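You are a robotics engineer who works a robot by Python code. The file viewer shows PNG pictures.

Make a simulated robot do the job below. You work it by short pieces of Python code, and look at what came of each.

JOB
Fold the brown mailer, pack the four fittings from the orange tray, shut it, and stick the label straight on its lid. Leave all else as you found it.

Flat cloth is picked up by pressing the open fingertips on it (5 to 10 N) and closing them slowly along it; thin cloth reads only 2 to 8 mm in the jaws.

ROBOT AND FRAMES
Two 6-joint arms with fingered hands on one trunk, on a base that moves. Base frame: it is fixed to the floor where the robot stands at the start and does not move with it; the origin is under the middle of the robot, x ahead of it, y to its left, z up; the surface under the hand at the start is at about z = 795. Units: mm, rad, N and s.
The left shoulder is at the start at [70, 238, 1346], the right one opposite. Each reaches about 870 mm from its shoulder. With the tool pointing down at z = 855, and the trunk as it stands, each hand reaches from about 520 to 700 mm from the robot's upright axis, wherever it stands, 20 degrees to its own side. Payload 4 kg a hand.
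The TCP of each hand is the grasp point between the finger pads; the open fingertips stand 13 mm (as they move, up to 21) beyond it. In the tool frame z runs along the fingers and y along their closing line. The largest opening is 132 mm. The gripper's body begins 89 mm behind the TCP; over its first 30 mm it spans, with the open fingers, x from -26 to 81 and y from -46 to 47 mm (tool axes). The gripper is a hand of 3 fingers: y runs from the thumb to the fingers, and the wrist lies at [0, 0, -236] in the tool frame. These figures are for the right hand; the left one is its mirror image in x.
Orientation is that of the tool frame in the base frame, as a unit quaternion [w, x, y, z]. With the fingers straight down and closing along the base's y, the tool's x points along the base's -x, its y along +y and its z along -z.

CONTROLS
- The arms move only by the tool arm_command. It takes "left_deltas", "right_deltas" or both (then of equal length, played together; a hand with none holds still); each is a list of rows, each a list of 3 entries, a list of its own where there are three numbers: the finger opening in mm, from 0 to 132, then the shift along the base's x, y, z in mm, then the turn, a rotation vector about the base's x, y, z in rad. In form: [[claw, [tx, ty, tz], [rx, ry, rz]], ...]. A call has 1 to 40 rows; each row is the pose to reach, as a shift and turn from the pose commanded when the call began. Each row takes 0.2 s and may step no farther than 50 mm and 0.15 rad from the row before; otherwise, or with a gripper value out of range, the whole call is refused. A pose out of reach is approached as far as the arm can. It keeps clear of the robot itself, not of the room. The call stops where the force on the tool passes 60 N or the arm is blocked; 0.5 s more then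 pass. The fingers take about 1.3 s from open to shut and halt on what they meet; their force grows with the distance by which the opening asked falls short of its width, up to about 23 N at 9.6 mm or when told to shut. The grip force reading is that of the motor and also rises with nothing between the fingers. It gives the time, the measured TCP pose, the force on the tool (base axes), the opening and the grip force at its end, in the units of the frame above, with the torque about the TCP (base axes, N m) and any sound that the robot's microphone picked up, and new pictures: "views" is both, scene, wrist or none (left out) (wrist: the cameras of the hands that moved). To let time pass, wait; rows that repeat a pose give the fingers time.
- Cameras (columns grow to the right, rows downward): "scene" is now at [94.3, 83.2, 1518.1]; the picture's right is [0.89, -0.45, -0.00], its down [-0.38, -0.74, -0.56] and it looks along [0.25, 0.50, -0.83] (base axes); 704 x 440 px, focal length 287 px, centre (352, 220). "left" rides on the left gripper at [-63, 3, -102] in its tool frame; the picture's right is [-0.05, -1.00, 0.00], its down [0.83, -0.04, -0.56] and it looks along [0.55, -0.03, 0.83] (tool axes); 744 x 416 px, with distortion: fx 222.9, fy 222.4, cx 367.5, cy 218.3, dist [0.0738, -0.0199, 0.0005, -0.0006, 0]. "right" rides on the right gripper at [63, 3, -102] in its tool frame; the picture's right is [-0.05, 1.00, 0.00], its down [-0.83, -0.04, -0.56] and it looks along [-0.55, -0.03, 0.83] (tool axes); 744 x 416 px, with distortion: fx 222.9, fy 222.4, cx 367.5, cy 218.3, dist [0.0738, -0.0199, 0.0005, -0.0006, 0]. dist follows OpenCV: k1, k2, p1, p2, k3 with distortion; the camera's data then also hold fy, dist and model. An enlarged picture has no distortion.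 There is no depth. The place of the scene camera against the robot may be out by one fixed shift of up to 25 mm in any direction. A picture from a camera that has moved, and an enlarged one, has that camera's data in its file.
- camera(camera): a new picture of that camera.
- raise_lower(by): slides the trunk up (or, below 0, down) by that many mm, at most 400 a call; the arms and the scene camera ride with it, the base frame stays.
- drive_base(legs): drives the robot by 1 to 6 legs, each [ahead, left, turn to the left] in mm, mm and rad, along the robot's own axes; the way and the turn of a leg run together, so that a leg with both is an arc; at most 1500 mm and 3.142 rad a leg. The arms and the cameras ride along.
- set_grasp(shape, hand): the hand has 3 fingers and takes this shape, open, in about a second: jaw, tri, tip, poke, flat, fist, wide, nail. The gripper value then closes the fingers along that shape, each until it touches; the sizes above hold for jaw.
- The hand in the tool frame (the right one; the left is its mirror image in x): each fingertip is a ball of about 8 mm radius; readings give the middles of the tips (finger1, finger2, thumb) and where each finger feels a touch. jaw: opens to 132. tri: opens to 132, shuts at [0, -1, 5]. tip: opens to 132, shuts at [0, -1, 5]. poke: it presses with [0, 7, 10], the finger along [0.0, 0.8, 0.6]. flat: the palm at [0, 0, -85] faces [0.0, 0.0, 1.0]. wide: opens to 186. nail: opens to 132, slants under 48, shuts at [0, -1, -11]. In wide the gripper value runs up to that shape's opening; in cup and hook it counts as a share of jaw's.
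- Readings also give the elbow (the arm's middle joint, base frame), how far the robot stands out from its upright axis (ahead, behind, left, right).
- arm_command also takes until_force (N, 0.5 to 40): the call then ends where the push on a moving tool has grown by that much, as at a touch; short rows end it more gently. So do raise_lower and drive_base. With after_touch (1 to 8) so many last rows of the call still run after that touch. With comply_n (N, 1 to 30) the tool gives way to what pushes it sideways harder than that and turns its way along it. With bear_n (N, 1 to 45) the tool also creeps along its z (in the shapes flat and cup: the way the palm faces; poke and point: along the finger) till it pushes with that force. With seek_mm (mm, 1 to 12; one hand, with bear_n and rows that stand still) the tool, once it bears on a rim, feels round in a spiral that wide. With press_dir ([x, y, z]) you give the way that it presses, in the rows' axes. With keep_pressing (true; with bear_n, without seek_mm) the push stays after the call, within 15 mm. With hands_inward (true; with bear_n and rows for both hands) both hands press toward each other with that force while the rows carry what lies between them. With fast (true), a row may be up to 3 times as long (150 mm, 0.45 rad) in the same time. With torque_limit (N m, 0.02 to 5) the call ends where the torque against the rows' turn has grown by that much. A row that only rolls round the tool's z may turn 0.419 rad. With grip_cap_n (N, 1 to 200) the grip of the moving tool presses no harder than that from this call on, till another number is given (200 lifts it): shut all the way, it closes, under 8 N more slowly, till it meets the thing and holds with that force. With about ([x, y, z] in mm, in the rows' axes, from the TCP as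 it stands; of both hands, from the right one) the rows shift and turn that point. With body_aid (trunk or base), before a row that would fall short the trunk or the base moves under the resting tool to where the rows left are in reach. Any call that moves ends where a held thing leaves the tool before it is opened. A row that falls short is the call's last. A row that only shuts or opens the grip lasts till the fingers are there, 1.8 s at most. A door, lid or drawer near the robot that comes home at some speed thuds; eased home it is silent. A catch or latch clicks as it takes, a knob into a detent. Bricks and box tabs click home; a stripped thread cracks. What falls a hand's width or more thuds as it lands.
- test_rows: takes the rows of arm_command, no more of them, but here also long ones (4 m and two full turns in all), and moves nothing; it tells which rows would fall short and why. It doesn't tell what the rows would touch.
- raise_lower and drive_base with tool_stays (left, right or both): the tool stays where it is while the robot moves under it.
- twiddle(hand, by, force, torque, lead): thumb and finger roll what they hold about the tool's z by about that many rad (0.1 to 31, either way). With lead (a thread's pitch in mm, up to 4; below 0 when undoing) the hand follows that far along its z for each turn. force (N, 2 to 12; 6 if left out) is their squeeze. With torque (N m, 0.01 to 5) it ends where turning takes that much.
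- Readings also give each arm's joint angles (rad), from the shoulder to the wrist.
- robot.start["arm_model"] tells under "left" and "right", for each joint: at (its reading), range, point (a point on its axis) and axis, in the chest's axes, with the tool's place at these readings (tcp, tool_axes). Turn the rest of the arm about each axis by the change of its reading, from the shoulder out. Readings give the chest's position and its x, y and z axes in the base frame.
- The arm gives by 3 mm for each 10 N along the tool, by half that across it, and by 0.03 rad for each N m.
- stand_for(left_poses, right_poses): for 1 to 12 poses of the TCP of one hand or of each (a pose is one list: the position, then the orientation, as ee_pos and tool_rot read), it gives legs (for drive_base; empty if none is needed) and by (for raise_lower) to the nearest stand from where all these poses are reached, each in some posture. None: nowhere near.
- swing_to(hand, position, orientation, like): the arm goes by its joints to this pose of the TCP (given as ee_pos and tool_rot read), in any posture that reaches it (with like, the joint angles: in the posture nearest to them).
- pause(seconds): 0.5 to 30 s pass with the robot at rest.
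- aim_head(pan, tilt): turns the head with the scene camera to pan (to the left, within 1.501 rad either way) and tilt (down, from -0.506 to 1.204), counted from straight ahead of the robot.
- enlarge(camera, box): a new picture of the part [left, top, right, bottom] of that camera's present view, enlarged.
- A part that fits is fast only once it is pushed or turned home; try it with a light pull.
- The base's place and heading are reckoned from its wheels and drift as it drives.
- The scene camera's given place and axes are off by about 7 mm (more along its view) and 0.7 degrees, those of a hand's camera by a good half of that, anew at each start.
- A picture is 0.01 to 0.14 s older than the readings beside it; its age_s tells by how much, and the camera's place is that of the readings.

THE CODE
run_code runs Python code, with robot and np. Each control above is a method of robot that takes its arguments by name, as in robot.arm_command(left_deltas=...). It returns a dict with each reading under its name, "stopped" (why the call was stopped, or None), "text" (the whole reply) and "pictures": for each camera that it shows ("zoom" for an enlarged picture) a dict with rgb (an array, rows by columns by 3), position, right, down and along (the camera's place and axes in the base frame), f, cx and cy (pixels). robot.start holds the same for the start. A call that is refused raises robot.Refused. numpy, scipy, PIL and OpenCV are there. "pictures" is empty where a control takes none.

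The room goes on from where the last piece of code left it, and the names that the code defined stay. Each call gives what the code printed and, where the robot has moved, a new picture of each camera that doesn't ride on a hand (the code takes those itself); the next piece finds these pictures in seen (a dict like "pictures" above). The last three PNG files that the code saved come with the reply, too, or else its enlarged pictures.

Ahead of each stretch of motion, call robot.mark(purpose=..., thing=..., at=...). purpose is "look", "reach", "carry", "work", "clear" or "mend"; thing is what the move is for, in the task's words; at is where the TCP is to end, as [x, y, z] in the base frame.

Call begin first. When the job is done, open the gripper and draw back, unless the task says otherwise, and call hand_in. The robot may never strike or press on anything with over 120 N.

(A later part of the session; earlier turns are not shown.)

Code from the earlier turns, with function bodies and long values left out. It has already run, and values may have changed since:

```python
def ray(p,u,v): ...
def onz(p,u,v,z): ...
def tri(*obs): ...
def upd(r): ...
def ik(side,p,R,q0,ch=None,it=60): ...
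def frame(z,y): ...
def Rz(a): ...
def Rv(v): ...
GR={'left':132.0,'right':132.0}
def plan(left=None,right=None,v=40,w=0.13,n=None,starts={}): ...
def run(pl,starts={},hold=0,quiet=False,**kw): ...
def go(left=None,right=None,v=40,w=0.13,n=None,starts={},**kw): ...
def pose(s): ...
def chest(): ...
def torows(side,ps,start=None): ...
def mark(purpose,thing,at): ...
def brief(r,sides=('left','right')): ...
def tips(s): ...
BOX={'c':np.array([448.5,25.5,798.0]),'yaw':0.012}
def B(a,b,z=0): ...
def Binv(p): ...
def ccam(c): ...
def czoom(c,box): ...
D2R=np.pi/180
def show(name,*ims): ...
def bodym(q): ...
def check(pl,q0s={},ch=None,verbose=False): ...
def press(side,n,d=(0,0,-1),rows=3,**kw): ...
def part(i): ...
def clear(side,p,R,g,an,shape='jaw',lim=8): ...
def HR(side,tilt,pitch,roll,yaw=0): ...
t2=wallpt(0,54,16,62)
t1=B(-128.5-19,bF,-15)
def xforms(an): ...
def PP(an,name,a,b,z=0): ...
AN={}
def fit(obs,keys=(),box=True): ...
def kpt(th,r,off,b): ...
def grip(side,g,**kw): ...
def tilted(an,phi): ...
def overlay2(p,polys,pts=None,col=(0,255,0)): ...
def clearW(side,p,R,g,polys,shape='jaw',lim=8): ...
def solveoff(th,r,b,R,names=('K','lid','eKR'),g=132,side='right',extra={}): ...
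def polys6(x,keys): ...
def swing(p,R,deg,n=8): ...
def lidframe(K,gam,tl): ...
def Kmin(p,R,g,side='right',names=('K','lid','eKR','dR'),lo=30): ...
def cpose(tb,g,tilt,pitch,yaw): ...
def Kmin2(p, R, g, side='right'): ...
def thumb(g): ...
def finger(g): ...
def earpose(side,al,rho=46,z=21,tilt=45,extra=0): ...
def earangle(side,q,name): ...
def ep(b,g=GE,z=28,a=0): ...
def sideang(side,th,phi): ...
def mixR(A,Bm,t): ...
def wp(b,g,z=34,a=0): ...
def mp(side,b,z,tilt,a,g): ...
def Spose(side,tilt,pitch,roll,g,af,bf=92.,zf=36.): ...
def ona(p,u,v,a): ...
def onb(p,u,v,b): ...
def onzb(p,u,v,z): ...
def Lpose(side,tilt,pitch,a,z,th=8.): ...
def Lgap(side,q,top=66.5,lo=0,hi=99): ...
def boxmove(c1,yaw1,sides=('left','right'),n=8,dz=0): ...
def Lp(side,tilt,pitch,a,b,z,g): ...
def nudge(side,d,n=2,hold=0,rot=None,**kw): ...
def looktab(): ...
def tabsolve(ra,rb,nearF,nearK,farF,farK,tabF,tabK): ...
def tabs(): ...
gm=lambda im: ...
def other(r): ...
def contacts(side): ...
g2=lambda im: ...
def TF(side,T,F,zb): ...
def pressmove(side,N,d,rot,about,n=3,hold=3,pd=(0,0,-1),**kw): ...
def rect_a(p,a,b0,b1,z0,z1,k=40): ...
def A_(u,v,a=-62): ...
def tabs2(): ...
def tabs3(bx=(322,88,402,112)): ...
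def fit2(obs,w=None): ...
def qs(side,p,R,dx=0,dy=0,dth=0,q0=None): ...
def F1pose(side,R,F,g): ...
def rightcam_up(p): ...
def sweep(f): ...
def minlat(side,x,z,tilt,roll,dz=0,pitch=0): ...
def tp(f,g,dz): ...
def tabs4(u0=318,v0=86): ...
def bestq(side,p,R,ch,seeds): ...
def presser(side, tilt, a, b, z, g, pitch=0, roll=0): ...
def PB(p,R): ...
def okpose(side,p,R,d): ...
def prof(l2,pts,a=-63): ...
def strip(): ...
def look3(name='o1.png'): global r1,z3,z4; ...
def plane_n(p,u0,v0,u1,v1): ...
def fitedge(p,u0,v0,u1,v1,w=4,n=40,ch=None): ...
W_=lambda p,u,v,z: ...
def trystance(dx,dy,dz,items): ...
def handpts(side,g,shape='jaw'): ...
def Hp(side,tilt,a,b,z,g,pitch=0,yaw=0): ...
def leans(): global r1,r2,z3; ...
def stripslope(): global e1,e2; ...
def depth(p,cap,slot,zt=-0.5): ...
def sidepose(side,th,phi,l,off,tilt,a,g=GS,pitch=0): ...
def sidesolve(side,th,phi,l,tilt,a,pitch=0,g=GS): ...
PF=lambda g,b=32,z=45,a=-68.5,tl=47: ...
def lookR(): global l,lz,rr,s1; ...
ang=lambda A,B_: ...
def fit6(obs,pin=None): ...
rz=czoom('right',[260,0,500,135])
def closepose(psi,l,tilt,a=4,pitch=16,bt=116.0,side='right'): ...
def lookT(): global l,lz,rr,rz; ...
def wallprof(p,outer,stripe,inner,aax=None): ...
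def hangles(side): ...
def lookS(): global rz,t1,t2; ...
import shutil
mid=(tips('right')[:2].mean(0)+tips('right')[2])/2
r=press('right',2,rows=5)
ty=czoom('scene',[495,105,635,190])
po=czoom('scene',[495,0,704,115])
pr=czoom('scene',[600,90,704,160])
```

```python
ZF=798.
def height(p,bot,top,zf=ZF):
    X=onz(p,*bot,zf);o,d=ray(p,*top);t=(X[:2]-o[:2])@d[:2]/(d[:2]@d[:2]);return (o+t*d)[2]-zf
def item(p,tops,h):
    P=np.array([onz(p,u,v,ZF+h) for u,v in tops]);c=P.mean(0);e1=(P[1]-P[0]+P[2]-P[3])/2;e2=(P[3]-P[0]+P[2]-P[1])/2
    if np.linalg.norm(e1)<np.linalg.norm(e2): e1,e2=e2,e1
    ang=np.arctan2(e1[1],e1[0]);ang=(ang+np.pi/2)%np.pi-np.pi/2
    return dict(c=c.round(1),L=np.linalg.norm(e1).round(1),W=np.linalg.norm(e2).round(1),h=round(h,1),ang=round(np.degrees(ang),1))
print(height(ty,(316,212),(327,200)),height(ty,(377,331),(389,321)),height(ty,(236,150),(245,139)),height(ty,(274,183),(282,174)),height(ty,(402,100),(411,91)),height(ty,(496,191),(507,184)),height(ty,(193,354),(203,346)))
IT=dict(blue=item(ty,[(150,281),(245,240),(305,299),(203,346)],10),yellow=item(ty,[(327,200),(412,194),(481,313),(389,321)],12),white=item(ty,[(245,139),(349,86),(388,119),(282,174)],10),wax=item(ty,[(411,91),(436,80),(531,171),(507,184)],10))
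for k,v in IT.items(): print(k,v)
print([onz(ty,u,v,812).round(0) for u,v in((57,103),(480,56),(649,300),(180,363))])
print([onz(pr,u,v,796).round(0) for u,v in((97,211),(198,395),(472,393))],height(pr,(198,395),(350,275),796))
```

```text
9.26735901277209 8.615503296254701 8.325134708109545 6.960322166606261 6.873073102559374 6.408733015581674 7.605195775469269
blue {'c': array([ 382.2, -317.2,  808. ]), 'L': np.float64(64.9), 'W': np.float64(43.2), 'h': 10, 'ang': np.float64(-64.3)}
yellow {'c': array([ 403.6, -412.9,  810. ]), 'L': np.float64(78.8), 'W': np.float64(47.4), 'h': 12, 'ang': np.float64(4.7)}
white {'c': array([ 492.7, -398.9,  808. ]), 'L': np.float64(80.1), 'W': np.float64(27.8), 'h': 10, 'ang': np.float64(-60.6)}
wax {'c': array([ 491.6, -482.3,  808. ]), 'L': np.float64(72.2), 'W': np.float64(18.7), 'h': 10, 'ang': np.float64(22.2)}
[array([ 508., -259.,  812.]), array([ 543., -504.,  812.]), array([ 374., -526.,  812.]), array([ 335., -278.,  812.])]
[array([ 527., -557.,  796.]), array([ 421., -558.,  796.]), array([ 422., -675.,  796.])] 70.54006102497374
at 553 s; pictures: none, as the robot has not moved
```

```python
cp,cR=chest();print(cp,cR.round(3))
def HW(side,yaw,tilt=0,pitch=0):
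    # hand pointing down, closing along W y turned by yaw; tilt: wrist to own side; pitch: wrist toward the robot (W axes)
    s=1 if side=='right' else -1
    return Rv([0,-pitch*D2R,0])@Rv([s*tilt*D2R,0,0])@Rz(yaw*D2R)@frame([0,0,-1],[0,s,0])
def marg(side,p,R,ch,seeds=None):
    s=1 if side=='right' else -1
    seeds=seeds or [np.array([.4,.1,0,1.3,.1,-1.6,q6]) for q6 in(-1.3,0.)]
    best=(-9,None)
    for q0 in seeds:
        q,e,mg,_=ik(side,p,R,q0,ch,30)
        m=min(bodym(q),mg.min(),q[3]-.3) if e<1 else -1-e/100
        if m>best[0]: best=(m,q)
        if m>.1: break
    return best
picks=[(np.r_[v['c'][:2],z],HW('right',v['ang'])) for v in IT.values() for z in(812,)]
for cz in(1240,1300,1360):
  for cx in(-160,-110,-60):
    for cy in(0,60,120):
        ch=(np.array([cx,cy,cz]),np.eye(3))
        mp_=[round(marg('right',p,R,ch)[0],2) for p,R in picks]
        ys=[y for y in range(-200,60,15) if min(marg('right',np.array([430,y,z]),HW('right',0,0,0),ch)[0] for z in(815,900))>0.01] if min(mp_)>0 else []
        print(cz,cx,cy,mp_,ys[-1:] )
```

```text
[-221.01  142.71 1239.2 ] [[ 1.    0.01  0.  ]
 [-0.01  1.   -0.  ]
 [-0.    0.    1.  ]]
1240 -160 0 [np.float64(0.1), np.float64(0.21), np.float64(0.06), np.float64(-1.26)] []
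1240 -160 60 [np.float64(0.15), np.float64(0.28), np.float64(-1.18), np.float64(-1.44)] []
1240 -160 120 [np.float64(0.21), np.float64(0.38), np.float64(-1.37), np.float64(-1.89)] []
1240 -110 0 [np.float64(0.04), np.float64(0.15), np.float64(0.29), np.float64(0.41)] []
1240 -110 60 [np.float64(0.1), np.float64(0.22), np.float64(0.37), np.float64(-1.07)] []
1240 -110 120 [np.float64(0.17), np.float64(0.3), np.float64(0.15), np.float64(-1.43)] []
1240 -60 0 [np.float64(0.0), np.float64(0.14), np.float64(0.18), np.float64(0.27)] []
1240 -60 60 [np.float64(0.1), np.float64(0.24), np.float64(0.25), np.float64(0.36)] []
1240 -60 120 [np.float64(0.2), np.float64(0.31), np.float64(0.33), np.float64(0.12)] []
1300 -160 0 [np.float64(0.27), np.float64(0.39), np.float64(-1.18), np.float64(-1.33)] []
1300 -160 60 [np.float64(0.31), np.float64(0.46), np.float64(-1.36), np.float64(-1.54)] []
1300 -160 120 [np.float64(0.37), np.float64(0.24), np.float64(-1.61), np.float64(-1.79)] []
1300 -110 0 [np.float64(0.21), np.float64(0.31), np.float64(0.46), np.float64(-0.04)] []
1300 -110 60 [np.float64(0.26), np.float64(0.38), np.float64(0.2), np.float64(-1.3)] []
1300 -110 120 [np.float64(0.32), np.float64(0.45), np.float64(-1.2), np.float64(-1.68)] []
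1300 -60 0 [np.float64(0.18), np.float64(0.29), np.float64(0.35), np.float64(0.45)] []
1300 -60 60 [np.float64(0.24), np.float64(0.36), np.float64(0.42), np.float64(0.32)] []
1300 -60 120 [np.float64(0.33), np.float64(0.43), np.float64(0.45), np.float64(-1.22)] []
1360 -160 0 [np.float64(0.34), np.float64(0.48), np.float64(-1.44), np.float64(-1.63)] []
1360 -160 60 [np.float64(0.47), np.float64(0.21), np.float64(-1.62), np.float64(-1.96)] []
1360 -160 120 [np.float64(0.56), np.float64(-1.22), np.float64(-1.87), np.float64(-2.29)] []
1360 -110 0 [np.float64(0.35), np.float64(0.49), np.float64(-0.12), np.float64(-1.3)] []
1360 -110 60 [np.float64(0.43), np.float64(0.55), np.float64(-1.19), np.float64(-1.59)] []
1360 -110 120 [np.float64(0.49), np.float64(0.4), np.float64(-1.41), np.float64(-1.94)] []
1360 -60 0 [np.float64(0.35), np.float64(0.45), np.float64(0.51), np.float64(0.31)] [-200]
1360 -60 60 [np.float64(0.4), np.float64(0.51), np.float64(0.41), np.float64(-1.16)] []
1360 -60 120 [np.float64(0.47), np.float64(0.58), np.float64(-1.02), np.float64(-1.55)] []
at 553 s; pictures: none, as the robot has not moved
```

```python
for ch0 in([-70,70,1290],[-50,70,1320],[-80,30,1300],[-50,40,1340]):
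    ch=(np.array(ch0,float),np.eye(3))
    print(ch0,[round(float(marg('right',p,R,ch)[0]),2) for p,R in picks],[round(float(marg('right',p+[0,0,70],R,ch)[0]),2) for p,R in picks])
    for x in(420,470):
        out=[]
        for tl in(15,25,35):
            ys=[y for y in range(-200,80,10) if min(marg('right',np.array([x,y,z]),HW('right',0,tl,0),ch)[0] for z in(815,890))>0.01]
            out.append((tl,ys[-1:] ))
        print('   ',x,out)
```

```text
[-70, 70, 1290] [0.23, 0.35, 0.42, 0.17] [0.06, 0.2, 0.22, 0.35]
    420 [(15, [-200]), (25, [-30]), (35, [10])]
    470 [(15, [-40]), (25, [-10]), (35, [30])]
[-50, 70, 1320] [0.31, 0.43, 0.47, 0.23] [0.15, 0.28, 0.27, 0.39]
    420 [(15, [-70]), (25, [-30]), (35, [10])]
    470 [(15, [-60]), (25, [-20]), (35, [20])]
[-80, 30, 1300] [0.21, 0.33, 0.43, 0.29] [0.02, 0.16, 0.22, 0.33]
    420 [(15, [-180]), (25, [-70]), (35, [-30])]
    470 [(15, [-80]), (25, [-40]), (35, [0])]
[-50, 40, 1340] [0.33, 0.44, 0.5, 0.32] [0.14, 0.28, 0.29, 0.4]
    420 [(15, [-100]), (25, [-60]), (35, [-20])]
    470 [(15, [-90]), (25, [-50]), (35, [-10])]
at 553 s; pictures: none, as the robot has not moved
```

```python
l=ccam('left');t1=czoom('left',[215,50,275,84]);t2=czoom('left',[300,50,360,84]);s1=czoom('scene',[320,90,540,230])
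x=fit2([(t1,350,190,(35,-99.3,-0.5)),(t2,333,258,(-35,-99.3,-0.5)),(s1,109,148,(65.3,99.5,-0.5)),(s1,326,318,(-67.6,-107,-2)),(s1,58,266,(-67.6,107.5,-2))])
BOX['c']=np.r_[x[:2],798];BOX['yaw']=x[2];Q=Rz(x[2]);print(Binv(pose('right')[0]),hangles('right'))
pl_,Rl=pose('left')
way=[(pl_+Q@[0,1,1],Rl,22),(pl_+Q@[0,8,10],Rl,40),(pl_+Q@[0,28,40],Rl,44),(pl_+Q@[-15,70,75],Rl,44),(np.array([250,280,945.]),Rl,44)]
pl=plan(left=way,v=40);ok=check(pl);print([clear('left',*P,AN,lim=5) for P in pl['left']])
bm=boxmove(np.array([425,-95.]),0.0,('right',),8);pl2=plan(right=bm['right'],n=9);ok2=check(pl2)
show('o1.png',g2(s1['rgb']))
```

```text
[389.95  82.74  -0.23] [1.  0.8 1.3 1.2 2.9]
[  -1.31 -105.65   25.4 ] {'tilt': np.float64(7.7), 'pitch': np.float64(8.3), 'y': array([-0.01,  0.99,  0.13])}
   left 4 [306.48 227.15 928.99] [ 0.59  0.05  0.    1.4   0.96 -2.01  0.15] 7.8 0.281
   left 5 [278.24 253.57 936.99] [ 0.51  0.13  0.    1.55  1.07 -2.01  0.22] 19.4 0.339
   left 6 [250. 280. 945.] [ 0.44  0.23  0.    1.67  1.2  -2.01  0.28] 21.8 0.418
left 7 rows; err 21.8 margins [1.59 0.26 0.84 1.66 0.   2.72] body 0.097 jump 0.15 q_end [ 0.44  0.23  0.    1.67  1.2  -2.01  0.28]
[{}, {}, {}, {}, {}, {}, {}]
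right 9 rows; err 0.0 margins [1.66 0.31 0.93 2.53 0.26 1.29] body 0.113 jump 0.09 q_end [ 0.75  0.25  0.    0.97  0.34 -1.61 -1.71]
at 553 s; pictures: o1.png
```

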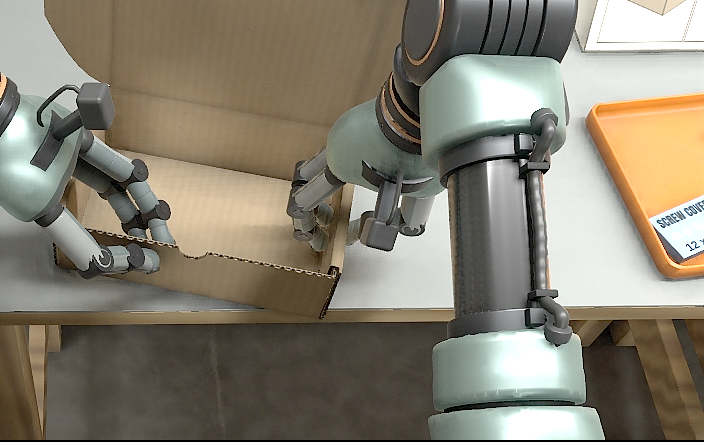

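```python
way=[(pl_+Q@[0,1,1],Rl,22),(pl_+Q@[0,8,10],Rl,40),(pl_+Q@[0,28,40],Rl,44),(pl_+Q@[-15,70,72],HR('left',47,6,0),44),(np.array([270,260,930.]),HR('left',47,18,0),44)]
pl=plan(left=way,v=40);ok=check(pl);print([clear('left',*P,AN,lim=5) for P in pl['left']])
if ok and ok2:
    mark('clear','front wall of the mailer',way[-1][0]);r=run(pl,grip_cap_n=200);other(r)
    bm=boxmove(np.array([425,-95.]),0.0,('right',),8);pl2=plan(right=bm['right'],n=9)
    mark('carry','mailer',bm['right'][-1][0]);r=run(pl2);other(r)
    BOX['c']=np.array([425,-95,798.]);BOX['yaw']=0.;Q=Rz(0.)
    rr=ccam('right');s1=czoom('scene',[360,60,560,190]);show('o1.png',g2(s1['rgb']),g2(rr['rgb']))
```

```text
left 7 rows; err 0.0 margins [1.47 0.26 0.73 1.71 0.09 2.93] body 0.096 jump 0.18 q_end [ 0.31  0.23  0.    1.78  1.15 -1.82  0.05]
[{}, {}, {}, {}, {}, {}, {}]
t 554.7 stopped: None
  left [270.1 259.2 928.7] F [1.2 0.8 1.6] M [-0.02 -0.01 -0.06] w 43.2 gf 0.0
  right [364.6 -19.4 823.6] F [-1.2  0.3  3.6] M [ 0.   -0.03 -0.02] w 13.0 gf 22.8
  > right_touch: [[12.1, 8.0, 3.1], [-10.8, 7.3, 1.9], [-0.3, -2.3, 1.6]]
[]
t 557.0 stopped: None
  left [269.6 259.5 929. ] F [0.1 0.3 0.3] M [0.03 0.01 0.  ] w 43.2 gf 0.0
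  right [ 423.7 -199.2  824.2] F [-0.6  1.2  3.9] M [-0.01 -0.02  0.  ] w 13.0 gf 22.6
  > right_touch: [[12.3, 7.7, 3.1], [-11.4, 8.3, 3.4], [-0.1, -2.2, 2.2]]
[]
at 557 s; pictures: scene, o1.png
```

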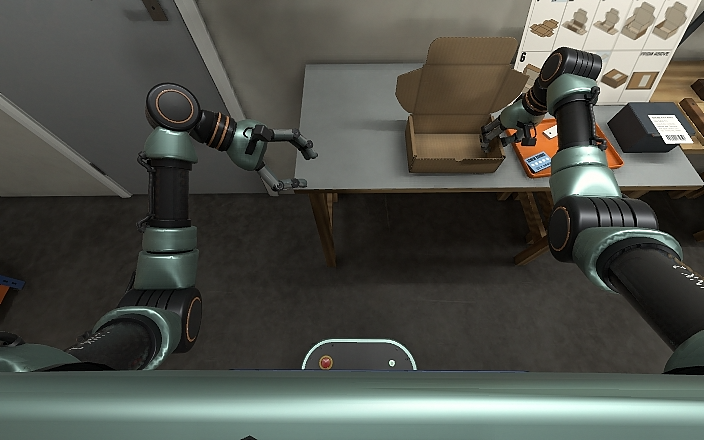

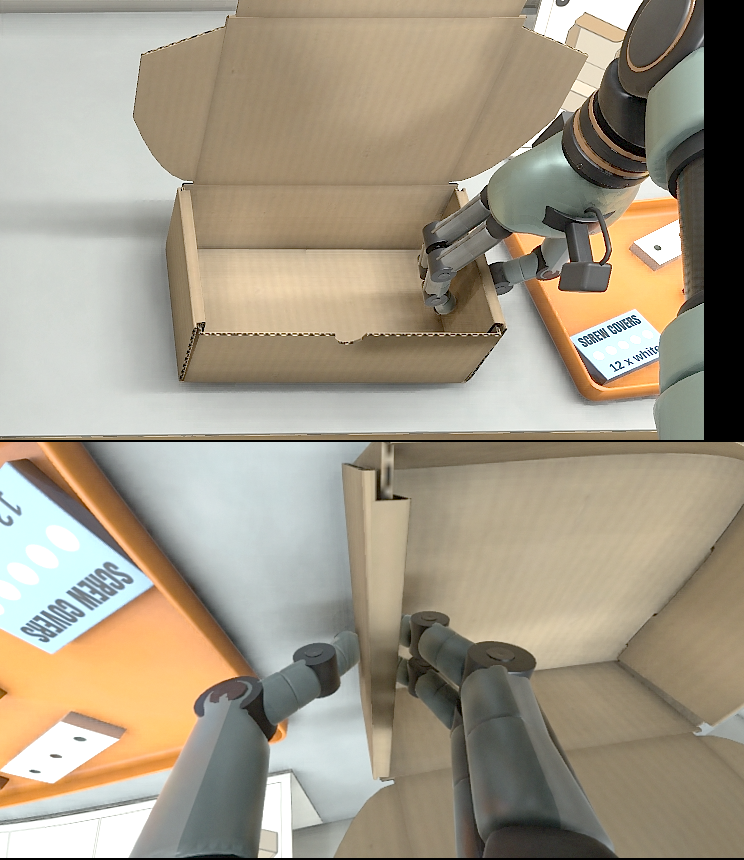

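```python
zb=czoom('right',[0,0,200,230]);zw=czoom('right',[0,240,160,360]);show('o1.png',zb['rgb'],zw['rgb'])
for o in([(ty,150,281),(rr,153,143)],[(ty,245,240),(rr,50,209)],[(ty,203,346),(rr,10,20)],[(ty,245,139),(rr,126,288)],[(ty,282,174),(rr,70,270)]): X,e=tri(*o);print(X.round(1),e)
```

```text
[ 386.  -279.6  812.2] [2.1, 2.1]
[ 405.4 -326.7  821.1] [0.9, 0.9]
[ 347.  -296.4  810.8] [2.3, 2.3]
[ 485.7 -360.8  804.7] [2.4, 2.4]
[ 456.  -367.3  810.2] [1.9, 1.9]
at 557 s; pictures: o1.png
```

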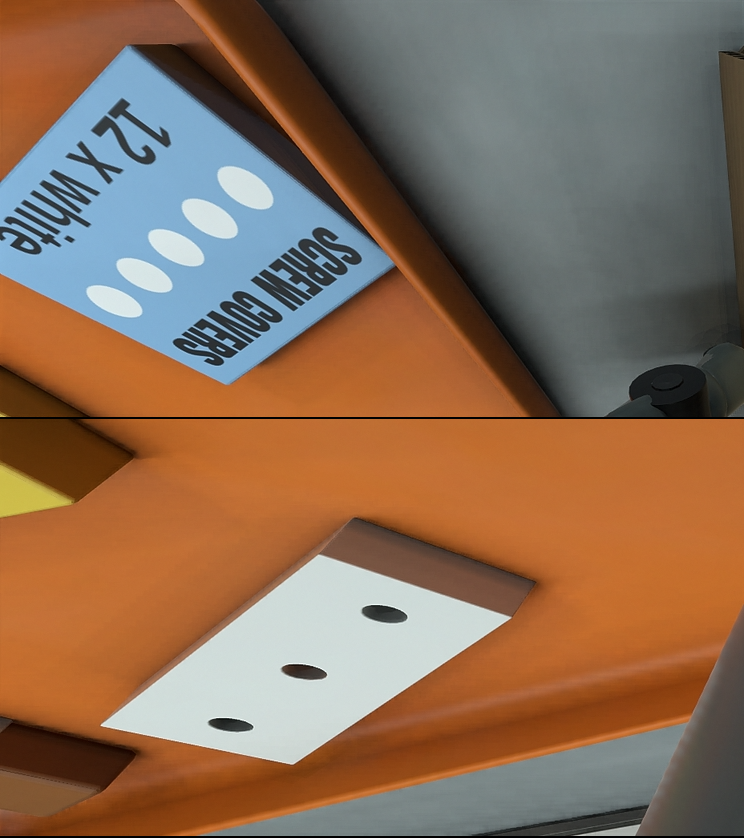

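```python
for nm,o in dict(b_br=[(ty,245,240),(zb,229,385)],b_fl=[(ty,203,346),(zb,131,44)],w1=[(ty,282,174),(zw,319,137)],w2=[(ty,245,139),(zw,511,200)],w3=[(ty,349,86),(zw,293,347)],w4=[(ty,388,119),(zw,101,307)],w1b=[(ty,274,183),(zw,355,99)],w2b=[(ty,236,150),(zw,537,164)],y=[(ty,327,200),(zw,76,85)],yb=[(ty,316,212),(zw,135,39)]).items():
    X,e=tri(*o);print(nm,X.round(1),e)
print(height(zw,(355,99),(319,137)),height(zw,(537,164),(511,200)),height(zw,(135,39),(76,85)),height(zb,(175,44),(131,44)))
pr_,Rr=pose('right')
way=[(pr_+[0,0,1],Rr,26),(pr_+[-1,0,8],Rr,36),(pr_+[-8,-2,55],Rr,44),(np.array([385,-235,905.]),HW('right',-10,6,10),50),(np.array([300,-260,890.]),HW('right',-35,4,10),60)]
pl=plan(right=way,v=38);ok=check(pl);print([clear('right',*P,AN,lim=5) for P in pl['right']])
```

```text
b_br [ 407.6 -328.8  819.2] [1.4, 1.4]
b_fl [ 346.6 -296.1  811.5] [2.4, 2.4]
w1 [ 448.6 -358.3  821.2] [0.2, 0.2]
w2 [ 471.4 -346.1  821.5] [0.9, 0.9]
w3 [ 513.3 -417.4  817.9] [1.0, 1.0]
w4 [ 490.  -430.6  817.6] [0.4, 0.4]
w1b [ 448.8 -358.6  814.1] [0.1, 0.1]
w2b [ 468.8 -343.4  816.3] [0.7, 0.7]
y [ 433.6 -378.6  818.9] [0.6, 0.6]
yb [ 433.2 -378.2  810.6] [0.9, 0.9]
8.18571086792133 8.18941934107238 9.448446301956437 8.117732618852187
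right 8 rows; err 0.0 margins [1.52 0.65 0.83 2.18 0.13 1.28] body 0.538 jump 0.17 q_end [ 0.37  0.6   0.    1.69  0.69 -1.85 -0.88]
[{}, {}, {}, {}, {}, {}, {}, {}]
at 557 s; pictures: none, as the robot has not moved
```

```python
way=[(pr_+[0,0,1],Rr,26),(pr_+[-1,0,8],Rr,36),(pr_+[-8,-2,55],Rr,44),(np.array([380,-245,895.]),HW('right',0,6,12),54),(np.array([275,-335,870.]),HW('right',5,0,12),66)]
pl=plan(right=way,v=40);ok=check(pl);print([clear('right',*P,AN,lim=5) for P in pl['right']])
if ok:
    mark('clear','mailer',way[-1][0]);r=run(pl);other(r)
    mark('reach','dowels box in the tray',[440,-405,950])
    r=upd(robot.raise_lower(by=80));brief(r)
    r=upd(robot.drive_base(legs=[[165,-72,0]]));brief(r);other(r);cp,cR=chest();print(cp,cR.round(3))
    rr=ccam('right');sc=ccam('scene');show('o1.png',rr['rgb'])
```

```text
right 8 rows; err 0.0 margins [1.36 0.65 0.84 2.03 0.2  1.28] body 0.538 jump 0.18 q_end [ 0.21  0.83  0.    1.67  0.83 -1.64 -1.59]
[{}, {}, {}, {}, {}, {}, {}, {}]
t 560.6 stopped: None
  left [269.8 259.1 930.1] F [-0.1  0.5 -0.5] M [0.   0.   0.02] w 43.2 gf 0.0
  right [ 277.3 -339.   867.3] F [ 0.6 -0.2 -0.6] M [ 0.02 -0.01  0.02] w 65.0 gf 0.1
[]
t 562.2 stopped: None
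  left [ 270.7  258.8 1009.9] F [-0.1  0.3 -0.2] M [-0.    0.03 -0.01] w 43.1 gf 0.0
  right [ 276.7 -338.2  947.8] F [0.2 0.2 0.2] M [ 0.01 -0.02  0.  ] w 65.7 gf 0.1
t 564.3 stopped: None
  left [ 434.8  185.6 1009.8] F [0.2 0.1 0.9] M [-0.   -0.02 -0.03] w 43.1 gf 0.0
  right [ 440.5 -410.4  947.5] F [-0.4 -0.1  0. ] M [ 0.02 -0.02 -0.02] w 65.7 gf 0.1
[]
[ -57.04   69.62 1319.  ] [[ 1.    0.01  0.  ]
 [-0.01  1.   -0.  ]
 [-0.    0.    1.  ]]
at 564 s; pictures: scene, o1.png
```

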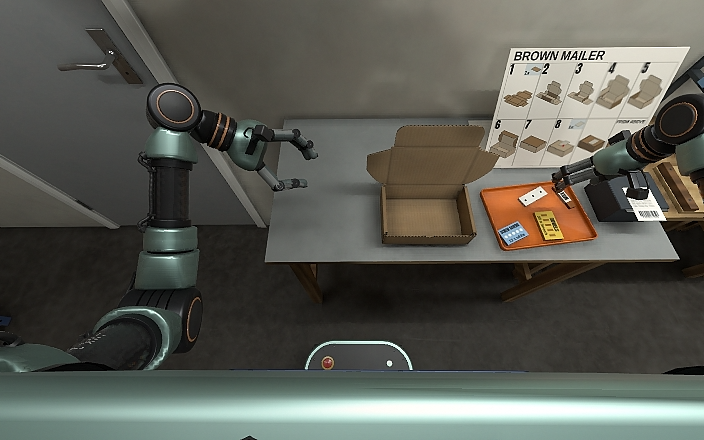

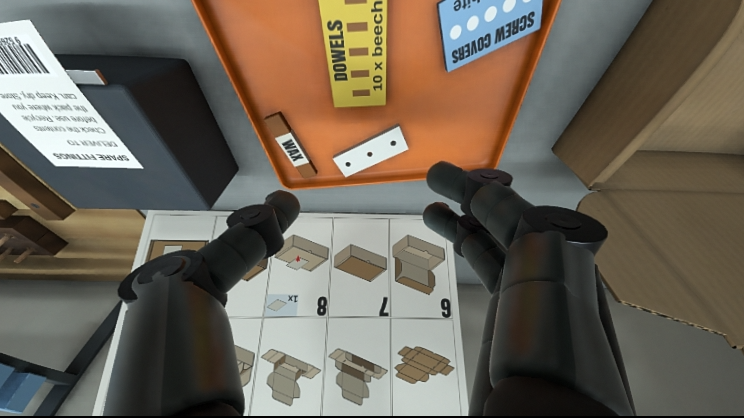

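```python
ty=czoom('scene',[475,175,605,256]);z1=czoom('right',[250,0,450,190]);z2=czoom('right',[420,0,570,85]);show('o1.png',ty['rgb']);show('o2.png',z1['rgb'],z2['rgb'])
bx=czoom('scene',[360,115,510,255]);show('o3.png',g2(bx['rgb']))
lab_r=czoom('right',[0,10,200,190]);lab_s=czoom('scene',[580,165,690,235])
```

```text
at 564 s; pictures: o1.png, o2.png, o3.png
```

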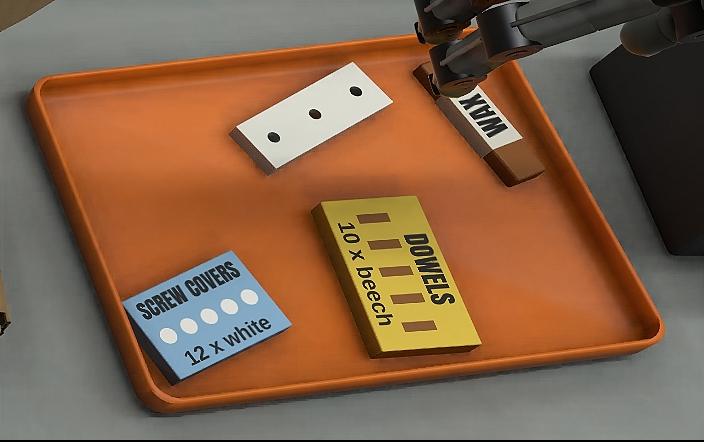

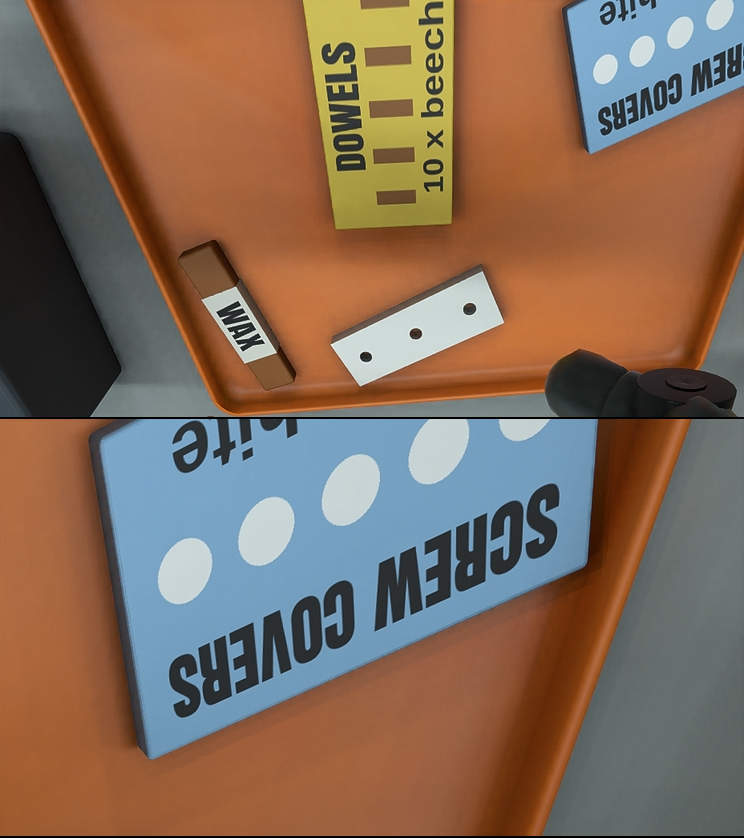

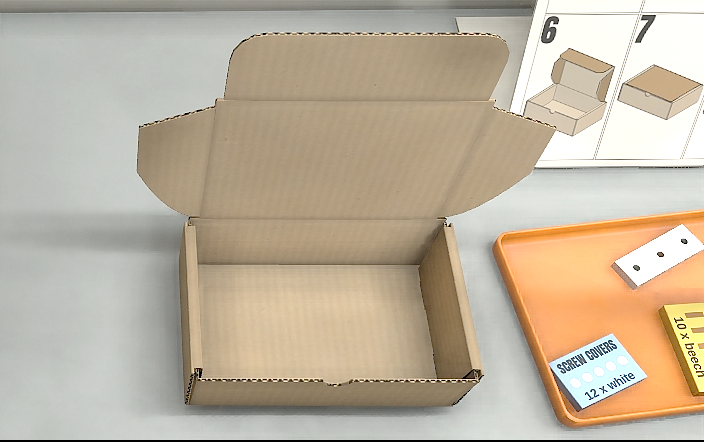

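```python
for nm,o in dict(y1=[(ty,321,201),(z1,451,223)],y2=[(ty,416,195),(z1,335,228)],w1=[(ty,237,126),(z1,504,322)],w2=[(ty,353,62),(z1,360,387)],w3=[(ty,393,100),(z1,331,346)],w4=[(ty,277,167),(z1,483,272)],b1=[(ty,232,250),(z2,151,339)],b2=[(ty,122,300),(z2,586,148)],b3=[(ty,292,324),(z2,100,24)],x1=[(ty,545,169),(z1,179,259)],x2=[(ty,519,179),(z1,210,247)]).items():
    X,e=tri(*o);print(nm,X.round(1),e,onz(*o[1],807).round(1))
ZF=798.
IT=dict(blue=item(ty,[(122,300),(232,250),(292,324),(181,379)],8.5),yellow=item(ty,[(321,201),(416,195),(481,344),(382,351)],9.5),white=item(z1,[(504,322),(360,387),(331,346),(483,272)],8.3),wax=item(z1,[(179,259),(210,247),(293,381),(266,391)],7.5))
for k,v in IT.items(): print(k,v)
print('tray inner front',[onz(ty,u,v,799).round(0) for u,v in((190,392),(400,366))],'rim top',[onz(ty,u,v,808).round(0) for u,v in((190,402),(400,376),(120,325),(60,160))])
x=fit2([(bx,199,265,(65.3,99.5,-0.5)),(bx,419,265,(65.3,-99.5,-0.5)),(bx,187,405,(-67.6,107.5,-2)),(bx,454,405,(-67.6,-107.5,-2))])
BOX['c']=np.r_[x[:2],798];BOX['yaw']=x[2];Q=Rz(x[2])
```

```text
y1 [ 442.6 -392.9  805.8] [0.8, 0.8] [ 441.4 -393.2  807. ]
y2 [ 447.1 -442.3  803.7] [0.9, 0.9] [ 445. -442.  807.]
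w1 [ 486.9 -363.4  804.9] [0.1, 0.1] [ 485.6 -363.9  807. ]
w2 [ 528.1 -435.2  802.8] [0.9, 0.9] [ 526.2 -434.8  807. ]
w3 [ 504.8 -449.2  801.8] [0.1, 0.1] [ 501.7 -448.4  807. ]
w4 [ 462.7 -376.8  805.3] [0.3, 0.3] [ 461.6 -377.1  807. ]
b1 [ 415.3 -341.9  806.5] [0.7, 0.7] [ 414.5 -342.3  807. ]
b2 [ 387.6 -282.1  807.9] [1.0, 1.0] [ 386.8 -282.   807. ]
b3 [ 375.9 -360.4  806.6] [1.1, 1.1] [ 374.8 -361.   807. ]
x1 [ 465.2 -515.9  798.2] [1.0, 1.0] [ 460.4 -512.1  807. ]
x2 [ 458.6 -499.7  799.7] [0.9, 0.9] [ 454.7 -497.   807. ]
blue {'c': array([ 382.9, -321.4,  806.5]), 'L': np.float64(65.2), 'W': np.float64(43.7), 'h': 8.5, 'ang': np.float64(-65.1)}
yellow {'c': array([ 404.6, -418.4,  807.5]), 'L': np.float64(79.8), 'W': np.float64(47.6), 'h': 9.5, 'ang': np.float64(4.2)}
white {'c': array([ 494.2, -406. ,  806.3]), 'L': np.float64(82.0), 'W': np.float64(27.7), 'h': 8.3, 'ang': np.float64(-60.4)}
wax {'c': array([ 493.2, -491.9,  805.5]), 'L': np.float64(75.0), 'W': np.float64(16.7), 'h': 7.5, 'ang': np.float64(20.8)}
tray inner front [array([ 345., -308.,  799.]), array([ 359., -410.,  799.])] rim top [array([ 337., -302.,  808.]), array([ 350., -402.,  808.]), array([ 376., -278.,  808.]), array([ 465., -268.,  808.])]
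[422.51 -96.61  -0.01] [4.7 1.4 2.7 1.7]
at 564 s; pictures: none, as the robot has not moved
```

```python
def descend(side,p,R,g,zend,N=3):
    r=go(**{side:[(np.r_[p[:2],zend],R,g)]},v=5,until_force=N);return r
it=IT['yellow'];Rg=HW('right',it['ang']);c=it['c']
mark('reach','dowels box',[c[0],c[1],811])
r=go(right=[(np.r_[c[:2]+[4,1],860],HW('right',it['ang'],0,2),63),(np.r_[c[:2],824],Rg,63)],v=35)
rr=ccam('right');show('o1.png',rr['rgb']);print(tips('right'))
```

```text
right 4 rows; err 0.0 margins [1.35 1.03 0.91 2.08 0.35 1.23] body 0.789 jump 0.1 q_end [ 0.22  0.63  0.    1.35  0.61 -1.61 -1.78]
t 565.6 stopped: None
  left [ 433.2  187.  1010.1] F [-0.2  0.2 -0.7] M [0.   0.   0.02] w 43.1 gf 0.0
  right [ 405.9 -417.   826.7] F [-0.  -0.1  0.2] M [ 0.01 -0.01  0.02] w 64.8 gf 0.1
[[ 391.11 -378.13  821.69]
 [ 415.68 -376.79  821.43]
 [ 408.02 -458.04  822.69]]
at 566 s; pictures: scene, o1.png
```

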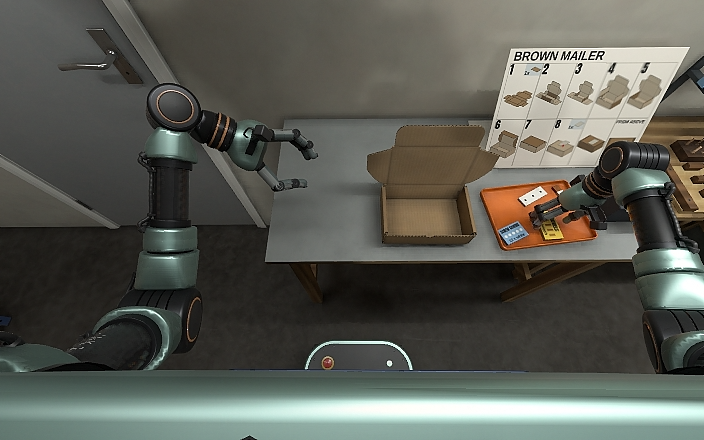

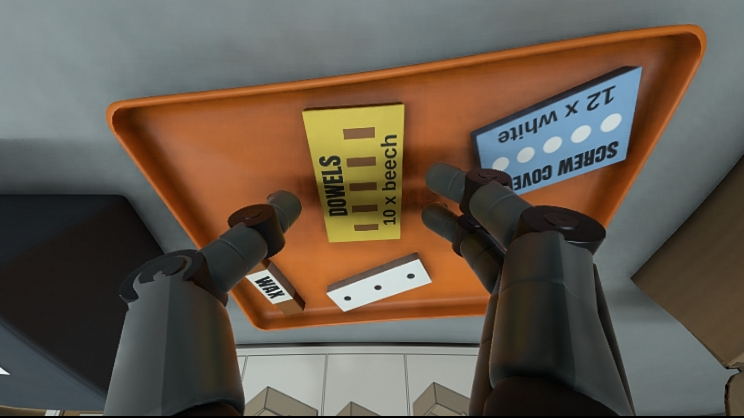

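```python
it2=item(rr,[(303,110),(404,103),(400,238),(329,242)],9);print(it2)
c=it2['c'];Rg=HW('right',it2['ang'])
r=descend('right',c,Rg,61,806,2.5);other(r);print(tips('right').round(1))
```

```text
{'c': array([ 403.3, -419.5,  807. ]), 'L': np.float64(83.7), 'W': np.float64(49.3), 'h': 9, 'ang': np.float64(4.1)}
right 5 rows; err 0.0 margins [1.37 1.01 1.17 2.26 0.4  1.2 ] body 0.767 jump 0.02 q_end [ 0.22  0.61  0.    1.3   0.59 -1.56 -1.8 ]
t 567.0 stopped: stopped in row 5 (right hand): the force on the tool changed by as much as was asked; the commanded pose now lies on the row's line, as far along as the tool got
  left [ 433.5  186.9 1009.9] F [-0.5 -0.5  0. ] M [ 0.01 -0.02  0.02] w 43.1 gf 0.0
  right [ 402.6 -420.1  814.2] F [ 0.3 -0.3  1.8] M [ 0.03 -0.01  0.04] w 62.4 gf 0.0
  > right_touch: [[12.2, 39.6, 14.6], -, -]
["stopped in row 5 (right hand): the force on the tool changed by as much as was asked; the commanded pose now lies on the row's line, as far along as the tool got"]
[[ 388.  -381.5  808.9]
 [ 411.7 -380.3  809.5]
 [ 404.7 -461.1  810.1]]
at 567 s; pictures: scene
```

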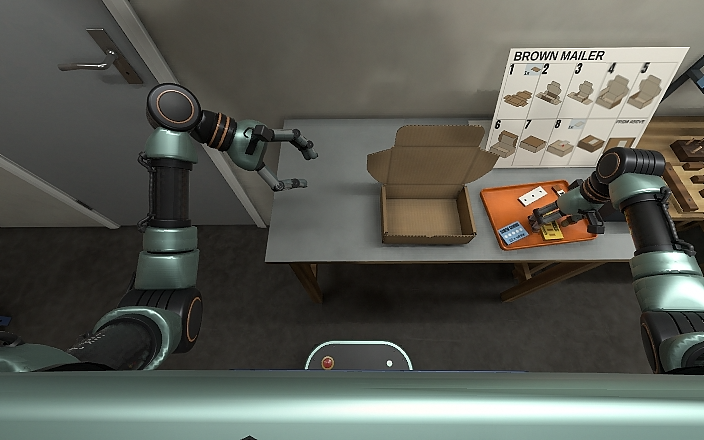

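```python
def closeon(g,cap=10,N=2.5,rows=5):
    r=upd(robot.arm_command(right_deltas=[[float(g),[0,0,0],[0,0,0]]]*rows,grip_cap_n=cap,bear_n=N));GR['right']=float(g);brief(r,['right']);return r
mark('work','dowels box',pose('right')[0])
r=closeon(30);other(r)
p,R=pose('right');mark('carry','dowels box',p+[0,0,25])
r=go(right=[(p+[0,0,24],R,30)],n=3);other(r)
rr=ccam('right');show('o1.png',rr['rgb'])
```

```text
t 569.2 stopped: None
  right [ 403.3 -419.6  812. ] F [-0.2  0.4  3.3] M [ 0.08 -0.01 -0.01] w 44.2 gf 10.2
  > left_mean force: [-0.1, -0.04, 0.08]
  > right_mean force: [0.07, 0.29, 2.55]
  > right_touch: [[11.7, 25.3, 5.4], [-10.8, 25.1, 7.8], [0.1, -23.6, 3.4]]
[]
right 3 rows; err 0.0 margins [1.36 1.03 1.13 2.22 0.38 1.22] body 0.791 jump 0.02 q_end [ 0.21  0.65  0.    1.38  0.64 -1.63 -1.76]
t 570.1 stopped: None
  left [ 433.3  187.  1010.1] F [-0.6 -0.2  0. ] M [ 0.01  0.01 -0.01] w 43.1 gf 0.0
  right [ 403.6 -419.4  835.7] F [-0.  -0.6  0.6] M [-0.01 -0.02 -0.03] w 44.2 gf 10.3
  > right_touch: [[11.9, 24.0, 4.0], [-11.0, 23.6, 4.3], [-0.5, -24.3, 4.1]]
[]
at 570 s; pictures: scene, o1.png
```

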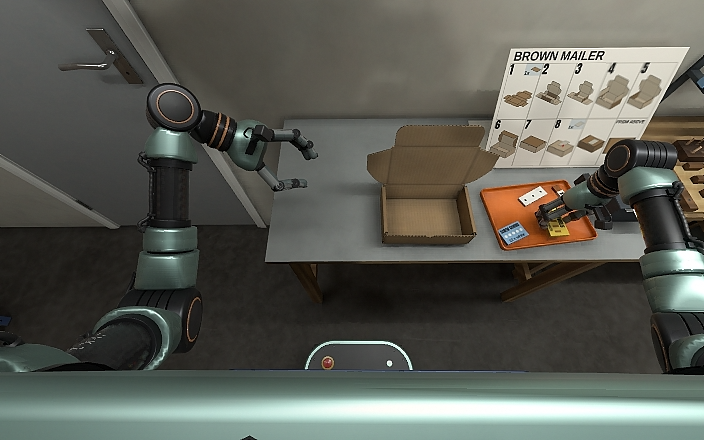

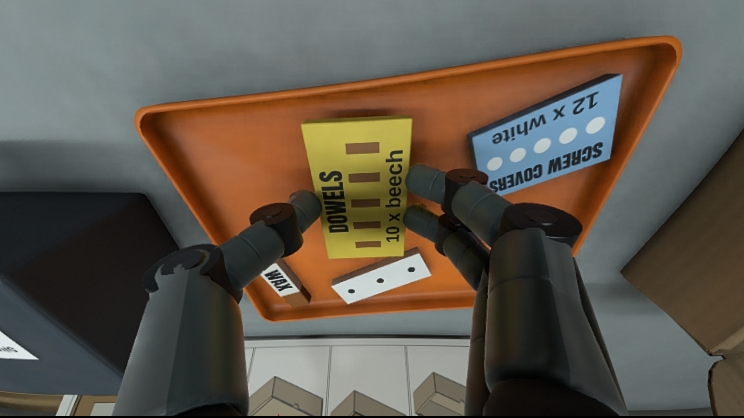

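```python
def placeway(a,b,zfloor,tilt,g,p0,yaw0):
    P=B(a,b,0);zt=zfloor+(g/2+9)*np.sin(tilt*D2R)+14.5
    R=HW('right',0,tilt,1)
    return [(np.array([(p0[0]+400)/2,p0[1]+45,880.]),HW('right',yaw0*.7,5,7),None),(np.array([398,-215,902.]),HW('right',yaw0*.25,14,12),None),(np.array([408,P[1]-32,896.]),HW('right',0,tilt+5,9),None),(np.r_[P[:2]+[-6,-10],858],HW('right',0,tilt+2,4),None),(np.r_[P[:2],zt+9],R,None)],zt,R
way,zt,Rp=placeway(8,36,797.5,18,45,pose('right')[0],4)
pl=plan(right=way,v=42);ok=check(pl);print([clear('right',p,R,46,AN,lim=10) for p,R,g in pl['right']])
pl_e=plan(right=[(np.r_[way[-1][0][:2],zt-3],Rp,None)],starts={'right':(way[-1][0],Rp,30)},n=3);print(clear('right',pl_e['right'][-1][0],Rp,56,AN,lim=10))
t=robot.test_rows(right_deltas=torows('right',pl['right']))['text'];print(t[:150])
```

```text
right 11 rows; err 0.0 margins [1.2  0.29 0.56 2.02 0.19 1.36] body 0.052 jump 0.18 q_end [ 0.23 -0.11  0.    1.55  0.21 -1.76 -1.51]
[{}, {}, {}, {}, {}, {}, {}, {}, {}, {}, {'base': (9.7, 'thtip')}]
{'base': (-3.9, 'thtip'), 'table': (-0.7, 'thtip')}
every row is in reach
right fingertips at the last pose, as now bent (base frame): [[423.0, 469.0, 836.0], [446.0, 474.0, 836.0], [447.0, 415.0, 818.0
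at 570 s; pictures: scene
```

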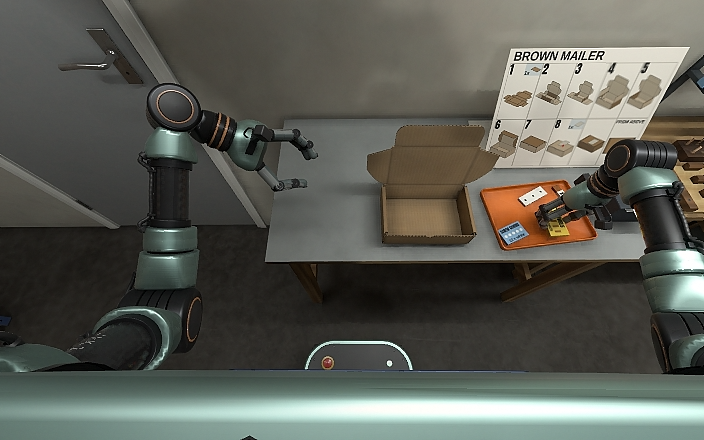

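```python
way,zt,Rp=placeway(8,36,797.5,16.5,45,pose('right')[0],4)
mark('carry','dowels box',np.r_[way[-1][0][:2],zt])
r=go(right=way,v=42);other(r)
r=descend('right',way[-1][0],Rp,30,zt-4,2);other(r)
p,R=pose('right');mark('clear','dowels box',p+[0,0,25])
r=go(right=[(p+[0,0,2],R,50),(p+[0,0,4],R,57)],starts={'right':(p,R,44)},n=3);other(r)
rr=ccam('right');show('o1.png',g2(rr['rgb']))
```

```text
right 11 rows; err 0.0 margins [1.2  0.28 0.56 2.02 0.17 1.36] body 0.035 jump 0.18 q_end [ 0.24 -0.12  0.    1.55  0.17 -1.76 -1.52]
t 573.4 stopped: None
  left [ 432.4  188.7 1009.7] F [-0.1 -0.1  0. ] M [ 0.02 -0.01  0.02] w 43.1 gf 0.1
  right [430.1 -61.7 831.2] F [0.5 0.3 0.1] M [ 0.04 -0.01 -0.01] w 44.0 gf 9.8
  > right_touch: [[11.4, 23.9, 4.7], [-10.7, 23.8, 5.4], [-0.4, -24.2, 5.2]]
[]
right 3 rows; err 0.0 margins [1.39 0.28 0.97 2.68 0.25 1.48] body 0.042 jump 0.02 q_end [ 0.23 -0.12  0.    1.52  0.17 -1.73 -1.52]
t 574.7 stopped: stopped in row 3 (right hand): the force on the tool changed by as much as was asked; the commanded pose now lies on the row's line, as far along as the tool got
  left [ 432.6  188.6 1009.6] F [ 0.4 -1.1  0.3] M [-0.01 -0.01  0.02] w 43.1 gf 0.1
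  right [431.7 -60.7 819.8] F [ 0.2 -1.2  1.5] M [-0.01  0.    0.  ] w 44.1 gf 10.2
  > right_touch: [[12.0, 23.5, 4.4], [-11.7, 24.3, 5.3], [0.1, -24.2, 5.2]]
["stopped in row 3 (right hand): the force on the tool changed by as much as was asked; the commanded pose now lies on the row's line, as far along as the tool got"]
right 3 rows; err 0.0 margins [1.39 0.28 0.98 2.69 0.26 1.48] body 0.039 jump 0.01 q_end [ 0.24 -0.12  0.    1.53  0.17 -1.75 -1.52]
t 576.5 stopped: None
  left [ 432.4  188.6 1009.6] F [ 0.4 -0.5  0.1] M [-0.01  0.03 -0.02] w 43.1 gf 0.1
  right [430.  -60.6 824.6] F [ 0.3 -0.1 -0.1] M [ 0.03  0.04 -0.02] w 56.3 gf 0.0
[]
at 577 s; pictures: scene, o1.png
```

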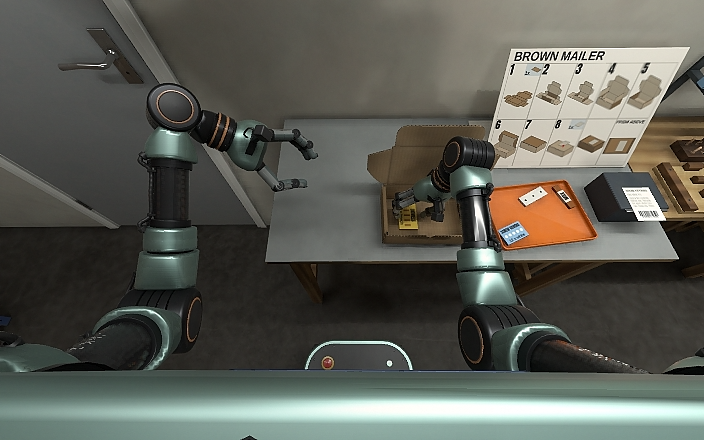

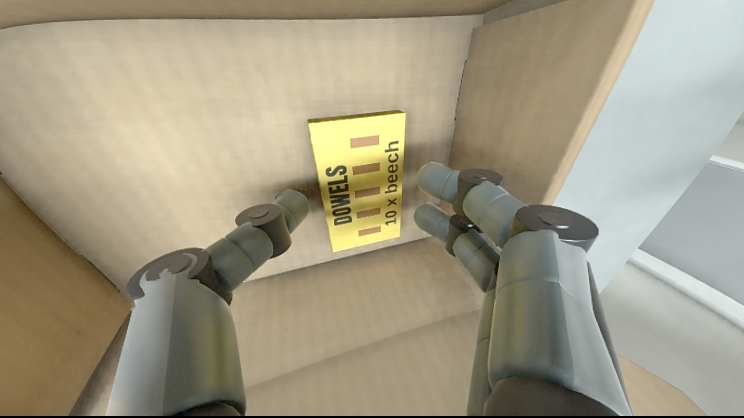

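```python
print(item(rr,[(308,122),(405,113),(399,237),(332,252)],8.5))
ZF=799.6
def leaveway(p,R,g):
    return [(p+[-3,-7,38],R,g),(np.array([410,p[1]-35,893.]),HW('right',0,20,9),g)]
ang=-65.1;u_=np.array([np.cos(ang*D2R),np.sin(ang*D2R)]);n_=np.array([-u_[1],u_[0]]);cb=np.array([382.3,-321.6])
pg=cb+13*u_+4.0*n_;Rg=HW('right',ang)
p,R=pose('right')
way=leaveway(p,R,56)+[(np.array([398,-225,900.]),HW('right',-22,12,11),56),(np.r_[pg+[2,14],868],HW('right',-55,3,4),56),(np.r_[pg,830],Rg,56)]
pl=plan(right=way,v=42,w=.14);ok=check(pl);print([clear('right',*P,AN,lim=8) for P in pl['right']])
if ok:
    mark('reach','screw covers pack',np.r_[pg,813]);r=run(pl);other(r)
    rr=ccam('right');show('o1.png',rr['rgb']);print(tips('right').round(1))
```

```text
{'c': array([430.8, -55.7, 806.5]), 'L': np.float64(81.8), 'W': np.float64(48.6), 'h': 8.5, 'ang': np.float64(-0.6)}
right 11 rows; err 0.0 margins [1.21 0.29 0.57 2.2  0.14 1.51] body 0.053 jump 0.22 q_end [ 0.14  0.49  0.    1.6   0.49 -1.73 -0.43]
[{}, {}, {}, {}, {}, {}, {}, {}, {}, {}, {}]
t 579.2 stopped: None
  left [ 433.8  187.3 1009.9] F [0.4 0.5 0.1] M [0.01 0.03 0.02] w 43.1 gf 0.1
  right [ 394.1 -331.4  830.3] F [-0.3 -0.5 -0.5] M [0.01 0.01 0.  ] w 56.8 gf 0.0
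[]
[[ 421.6 -305.1  825.1]
 [ 431.1 -327.8  826.2]
 [ 360.4 -346.5  825.9]]
at 579 s; pictures: scene, o1.png
```

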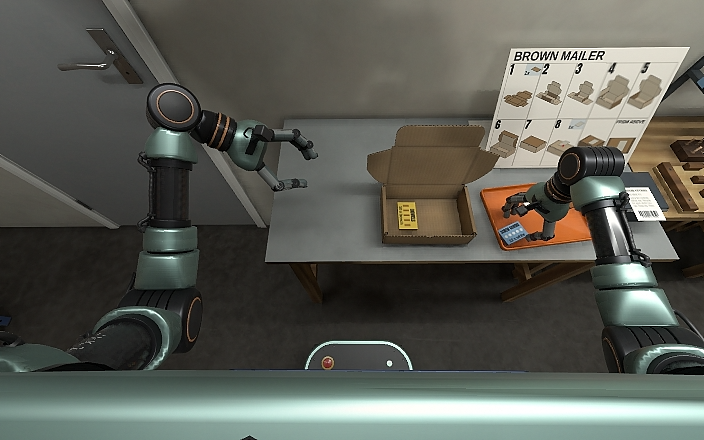

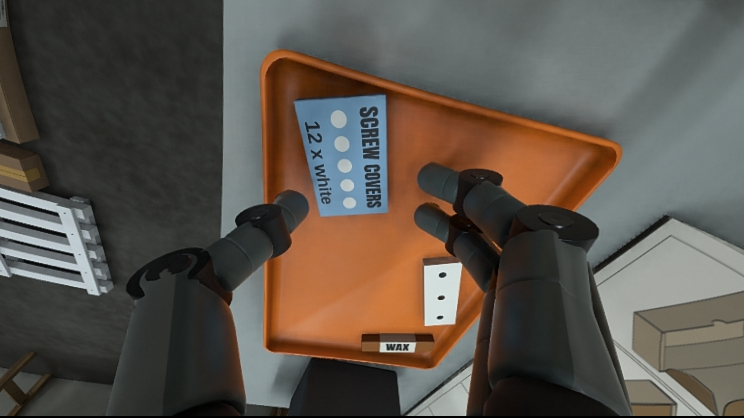

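```python
it2=item(rr,[(294,100),(386,95),(388,213),(320,216)],8);print(it2)
p,R=pose('right')
pts=[onz(rr,u,v,807.6) for u,v in((294,100),(386,95),(388,213),(320,216))]+[onz(rr,u,v,810) for u,v in((266,150),(268,250))]+[onz(rr,u,v,800) for u,v in((281,150),(281,260))]
print(np.array([R.T@(x-p) for x in pts]).round(1))
print(item(rr,[(423,266),(462,264),(455,324),(425,326)],7.5),item(rr,[(362,343),(433,343),(430,353),(362,352)],6.5))
```

```text
{'c': array([ 380.3, -322.1,  807.6]), 'L': np.float64(67.8), 'W': np.float64(44.9), 'h': 8, 'ang': np.float64(-65.0)}
[[ 48.1 -31.4  22.6]
 [ 48.1  13.3  22.6]
 [-19.7  14.2  22.7]
 [-19.6 -31.   22.7]
 [ 25.6 -51.5  20.2]
 [-45.2 -72.2  20.3]
 [ 22.5 -47.6  30.2]
 [-65.  -71.5  30.4]]
{'c': array([ 494.3, -407.8,  807.1]), 'L': np.float64(81.4), 'W': np.float64(28.8), 'h': 7.5, 'ang': np.float64(-60.4)} {'c': array([ 494.7, -498.7,  806.1]), 'L': np.float64(74.5), 'W': np.float64(19.3), 'h': 6.5, 'ang': np.float64(21.4)}
at 579 s; pictures: none, as the robot has not moved
```

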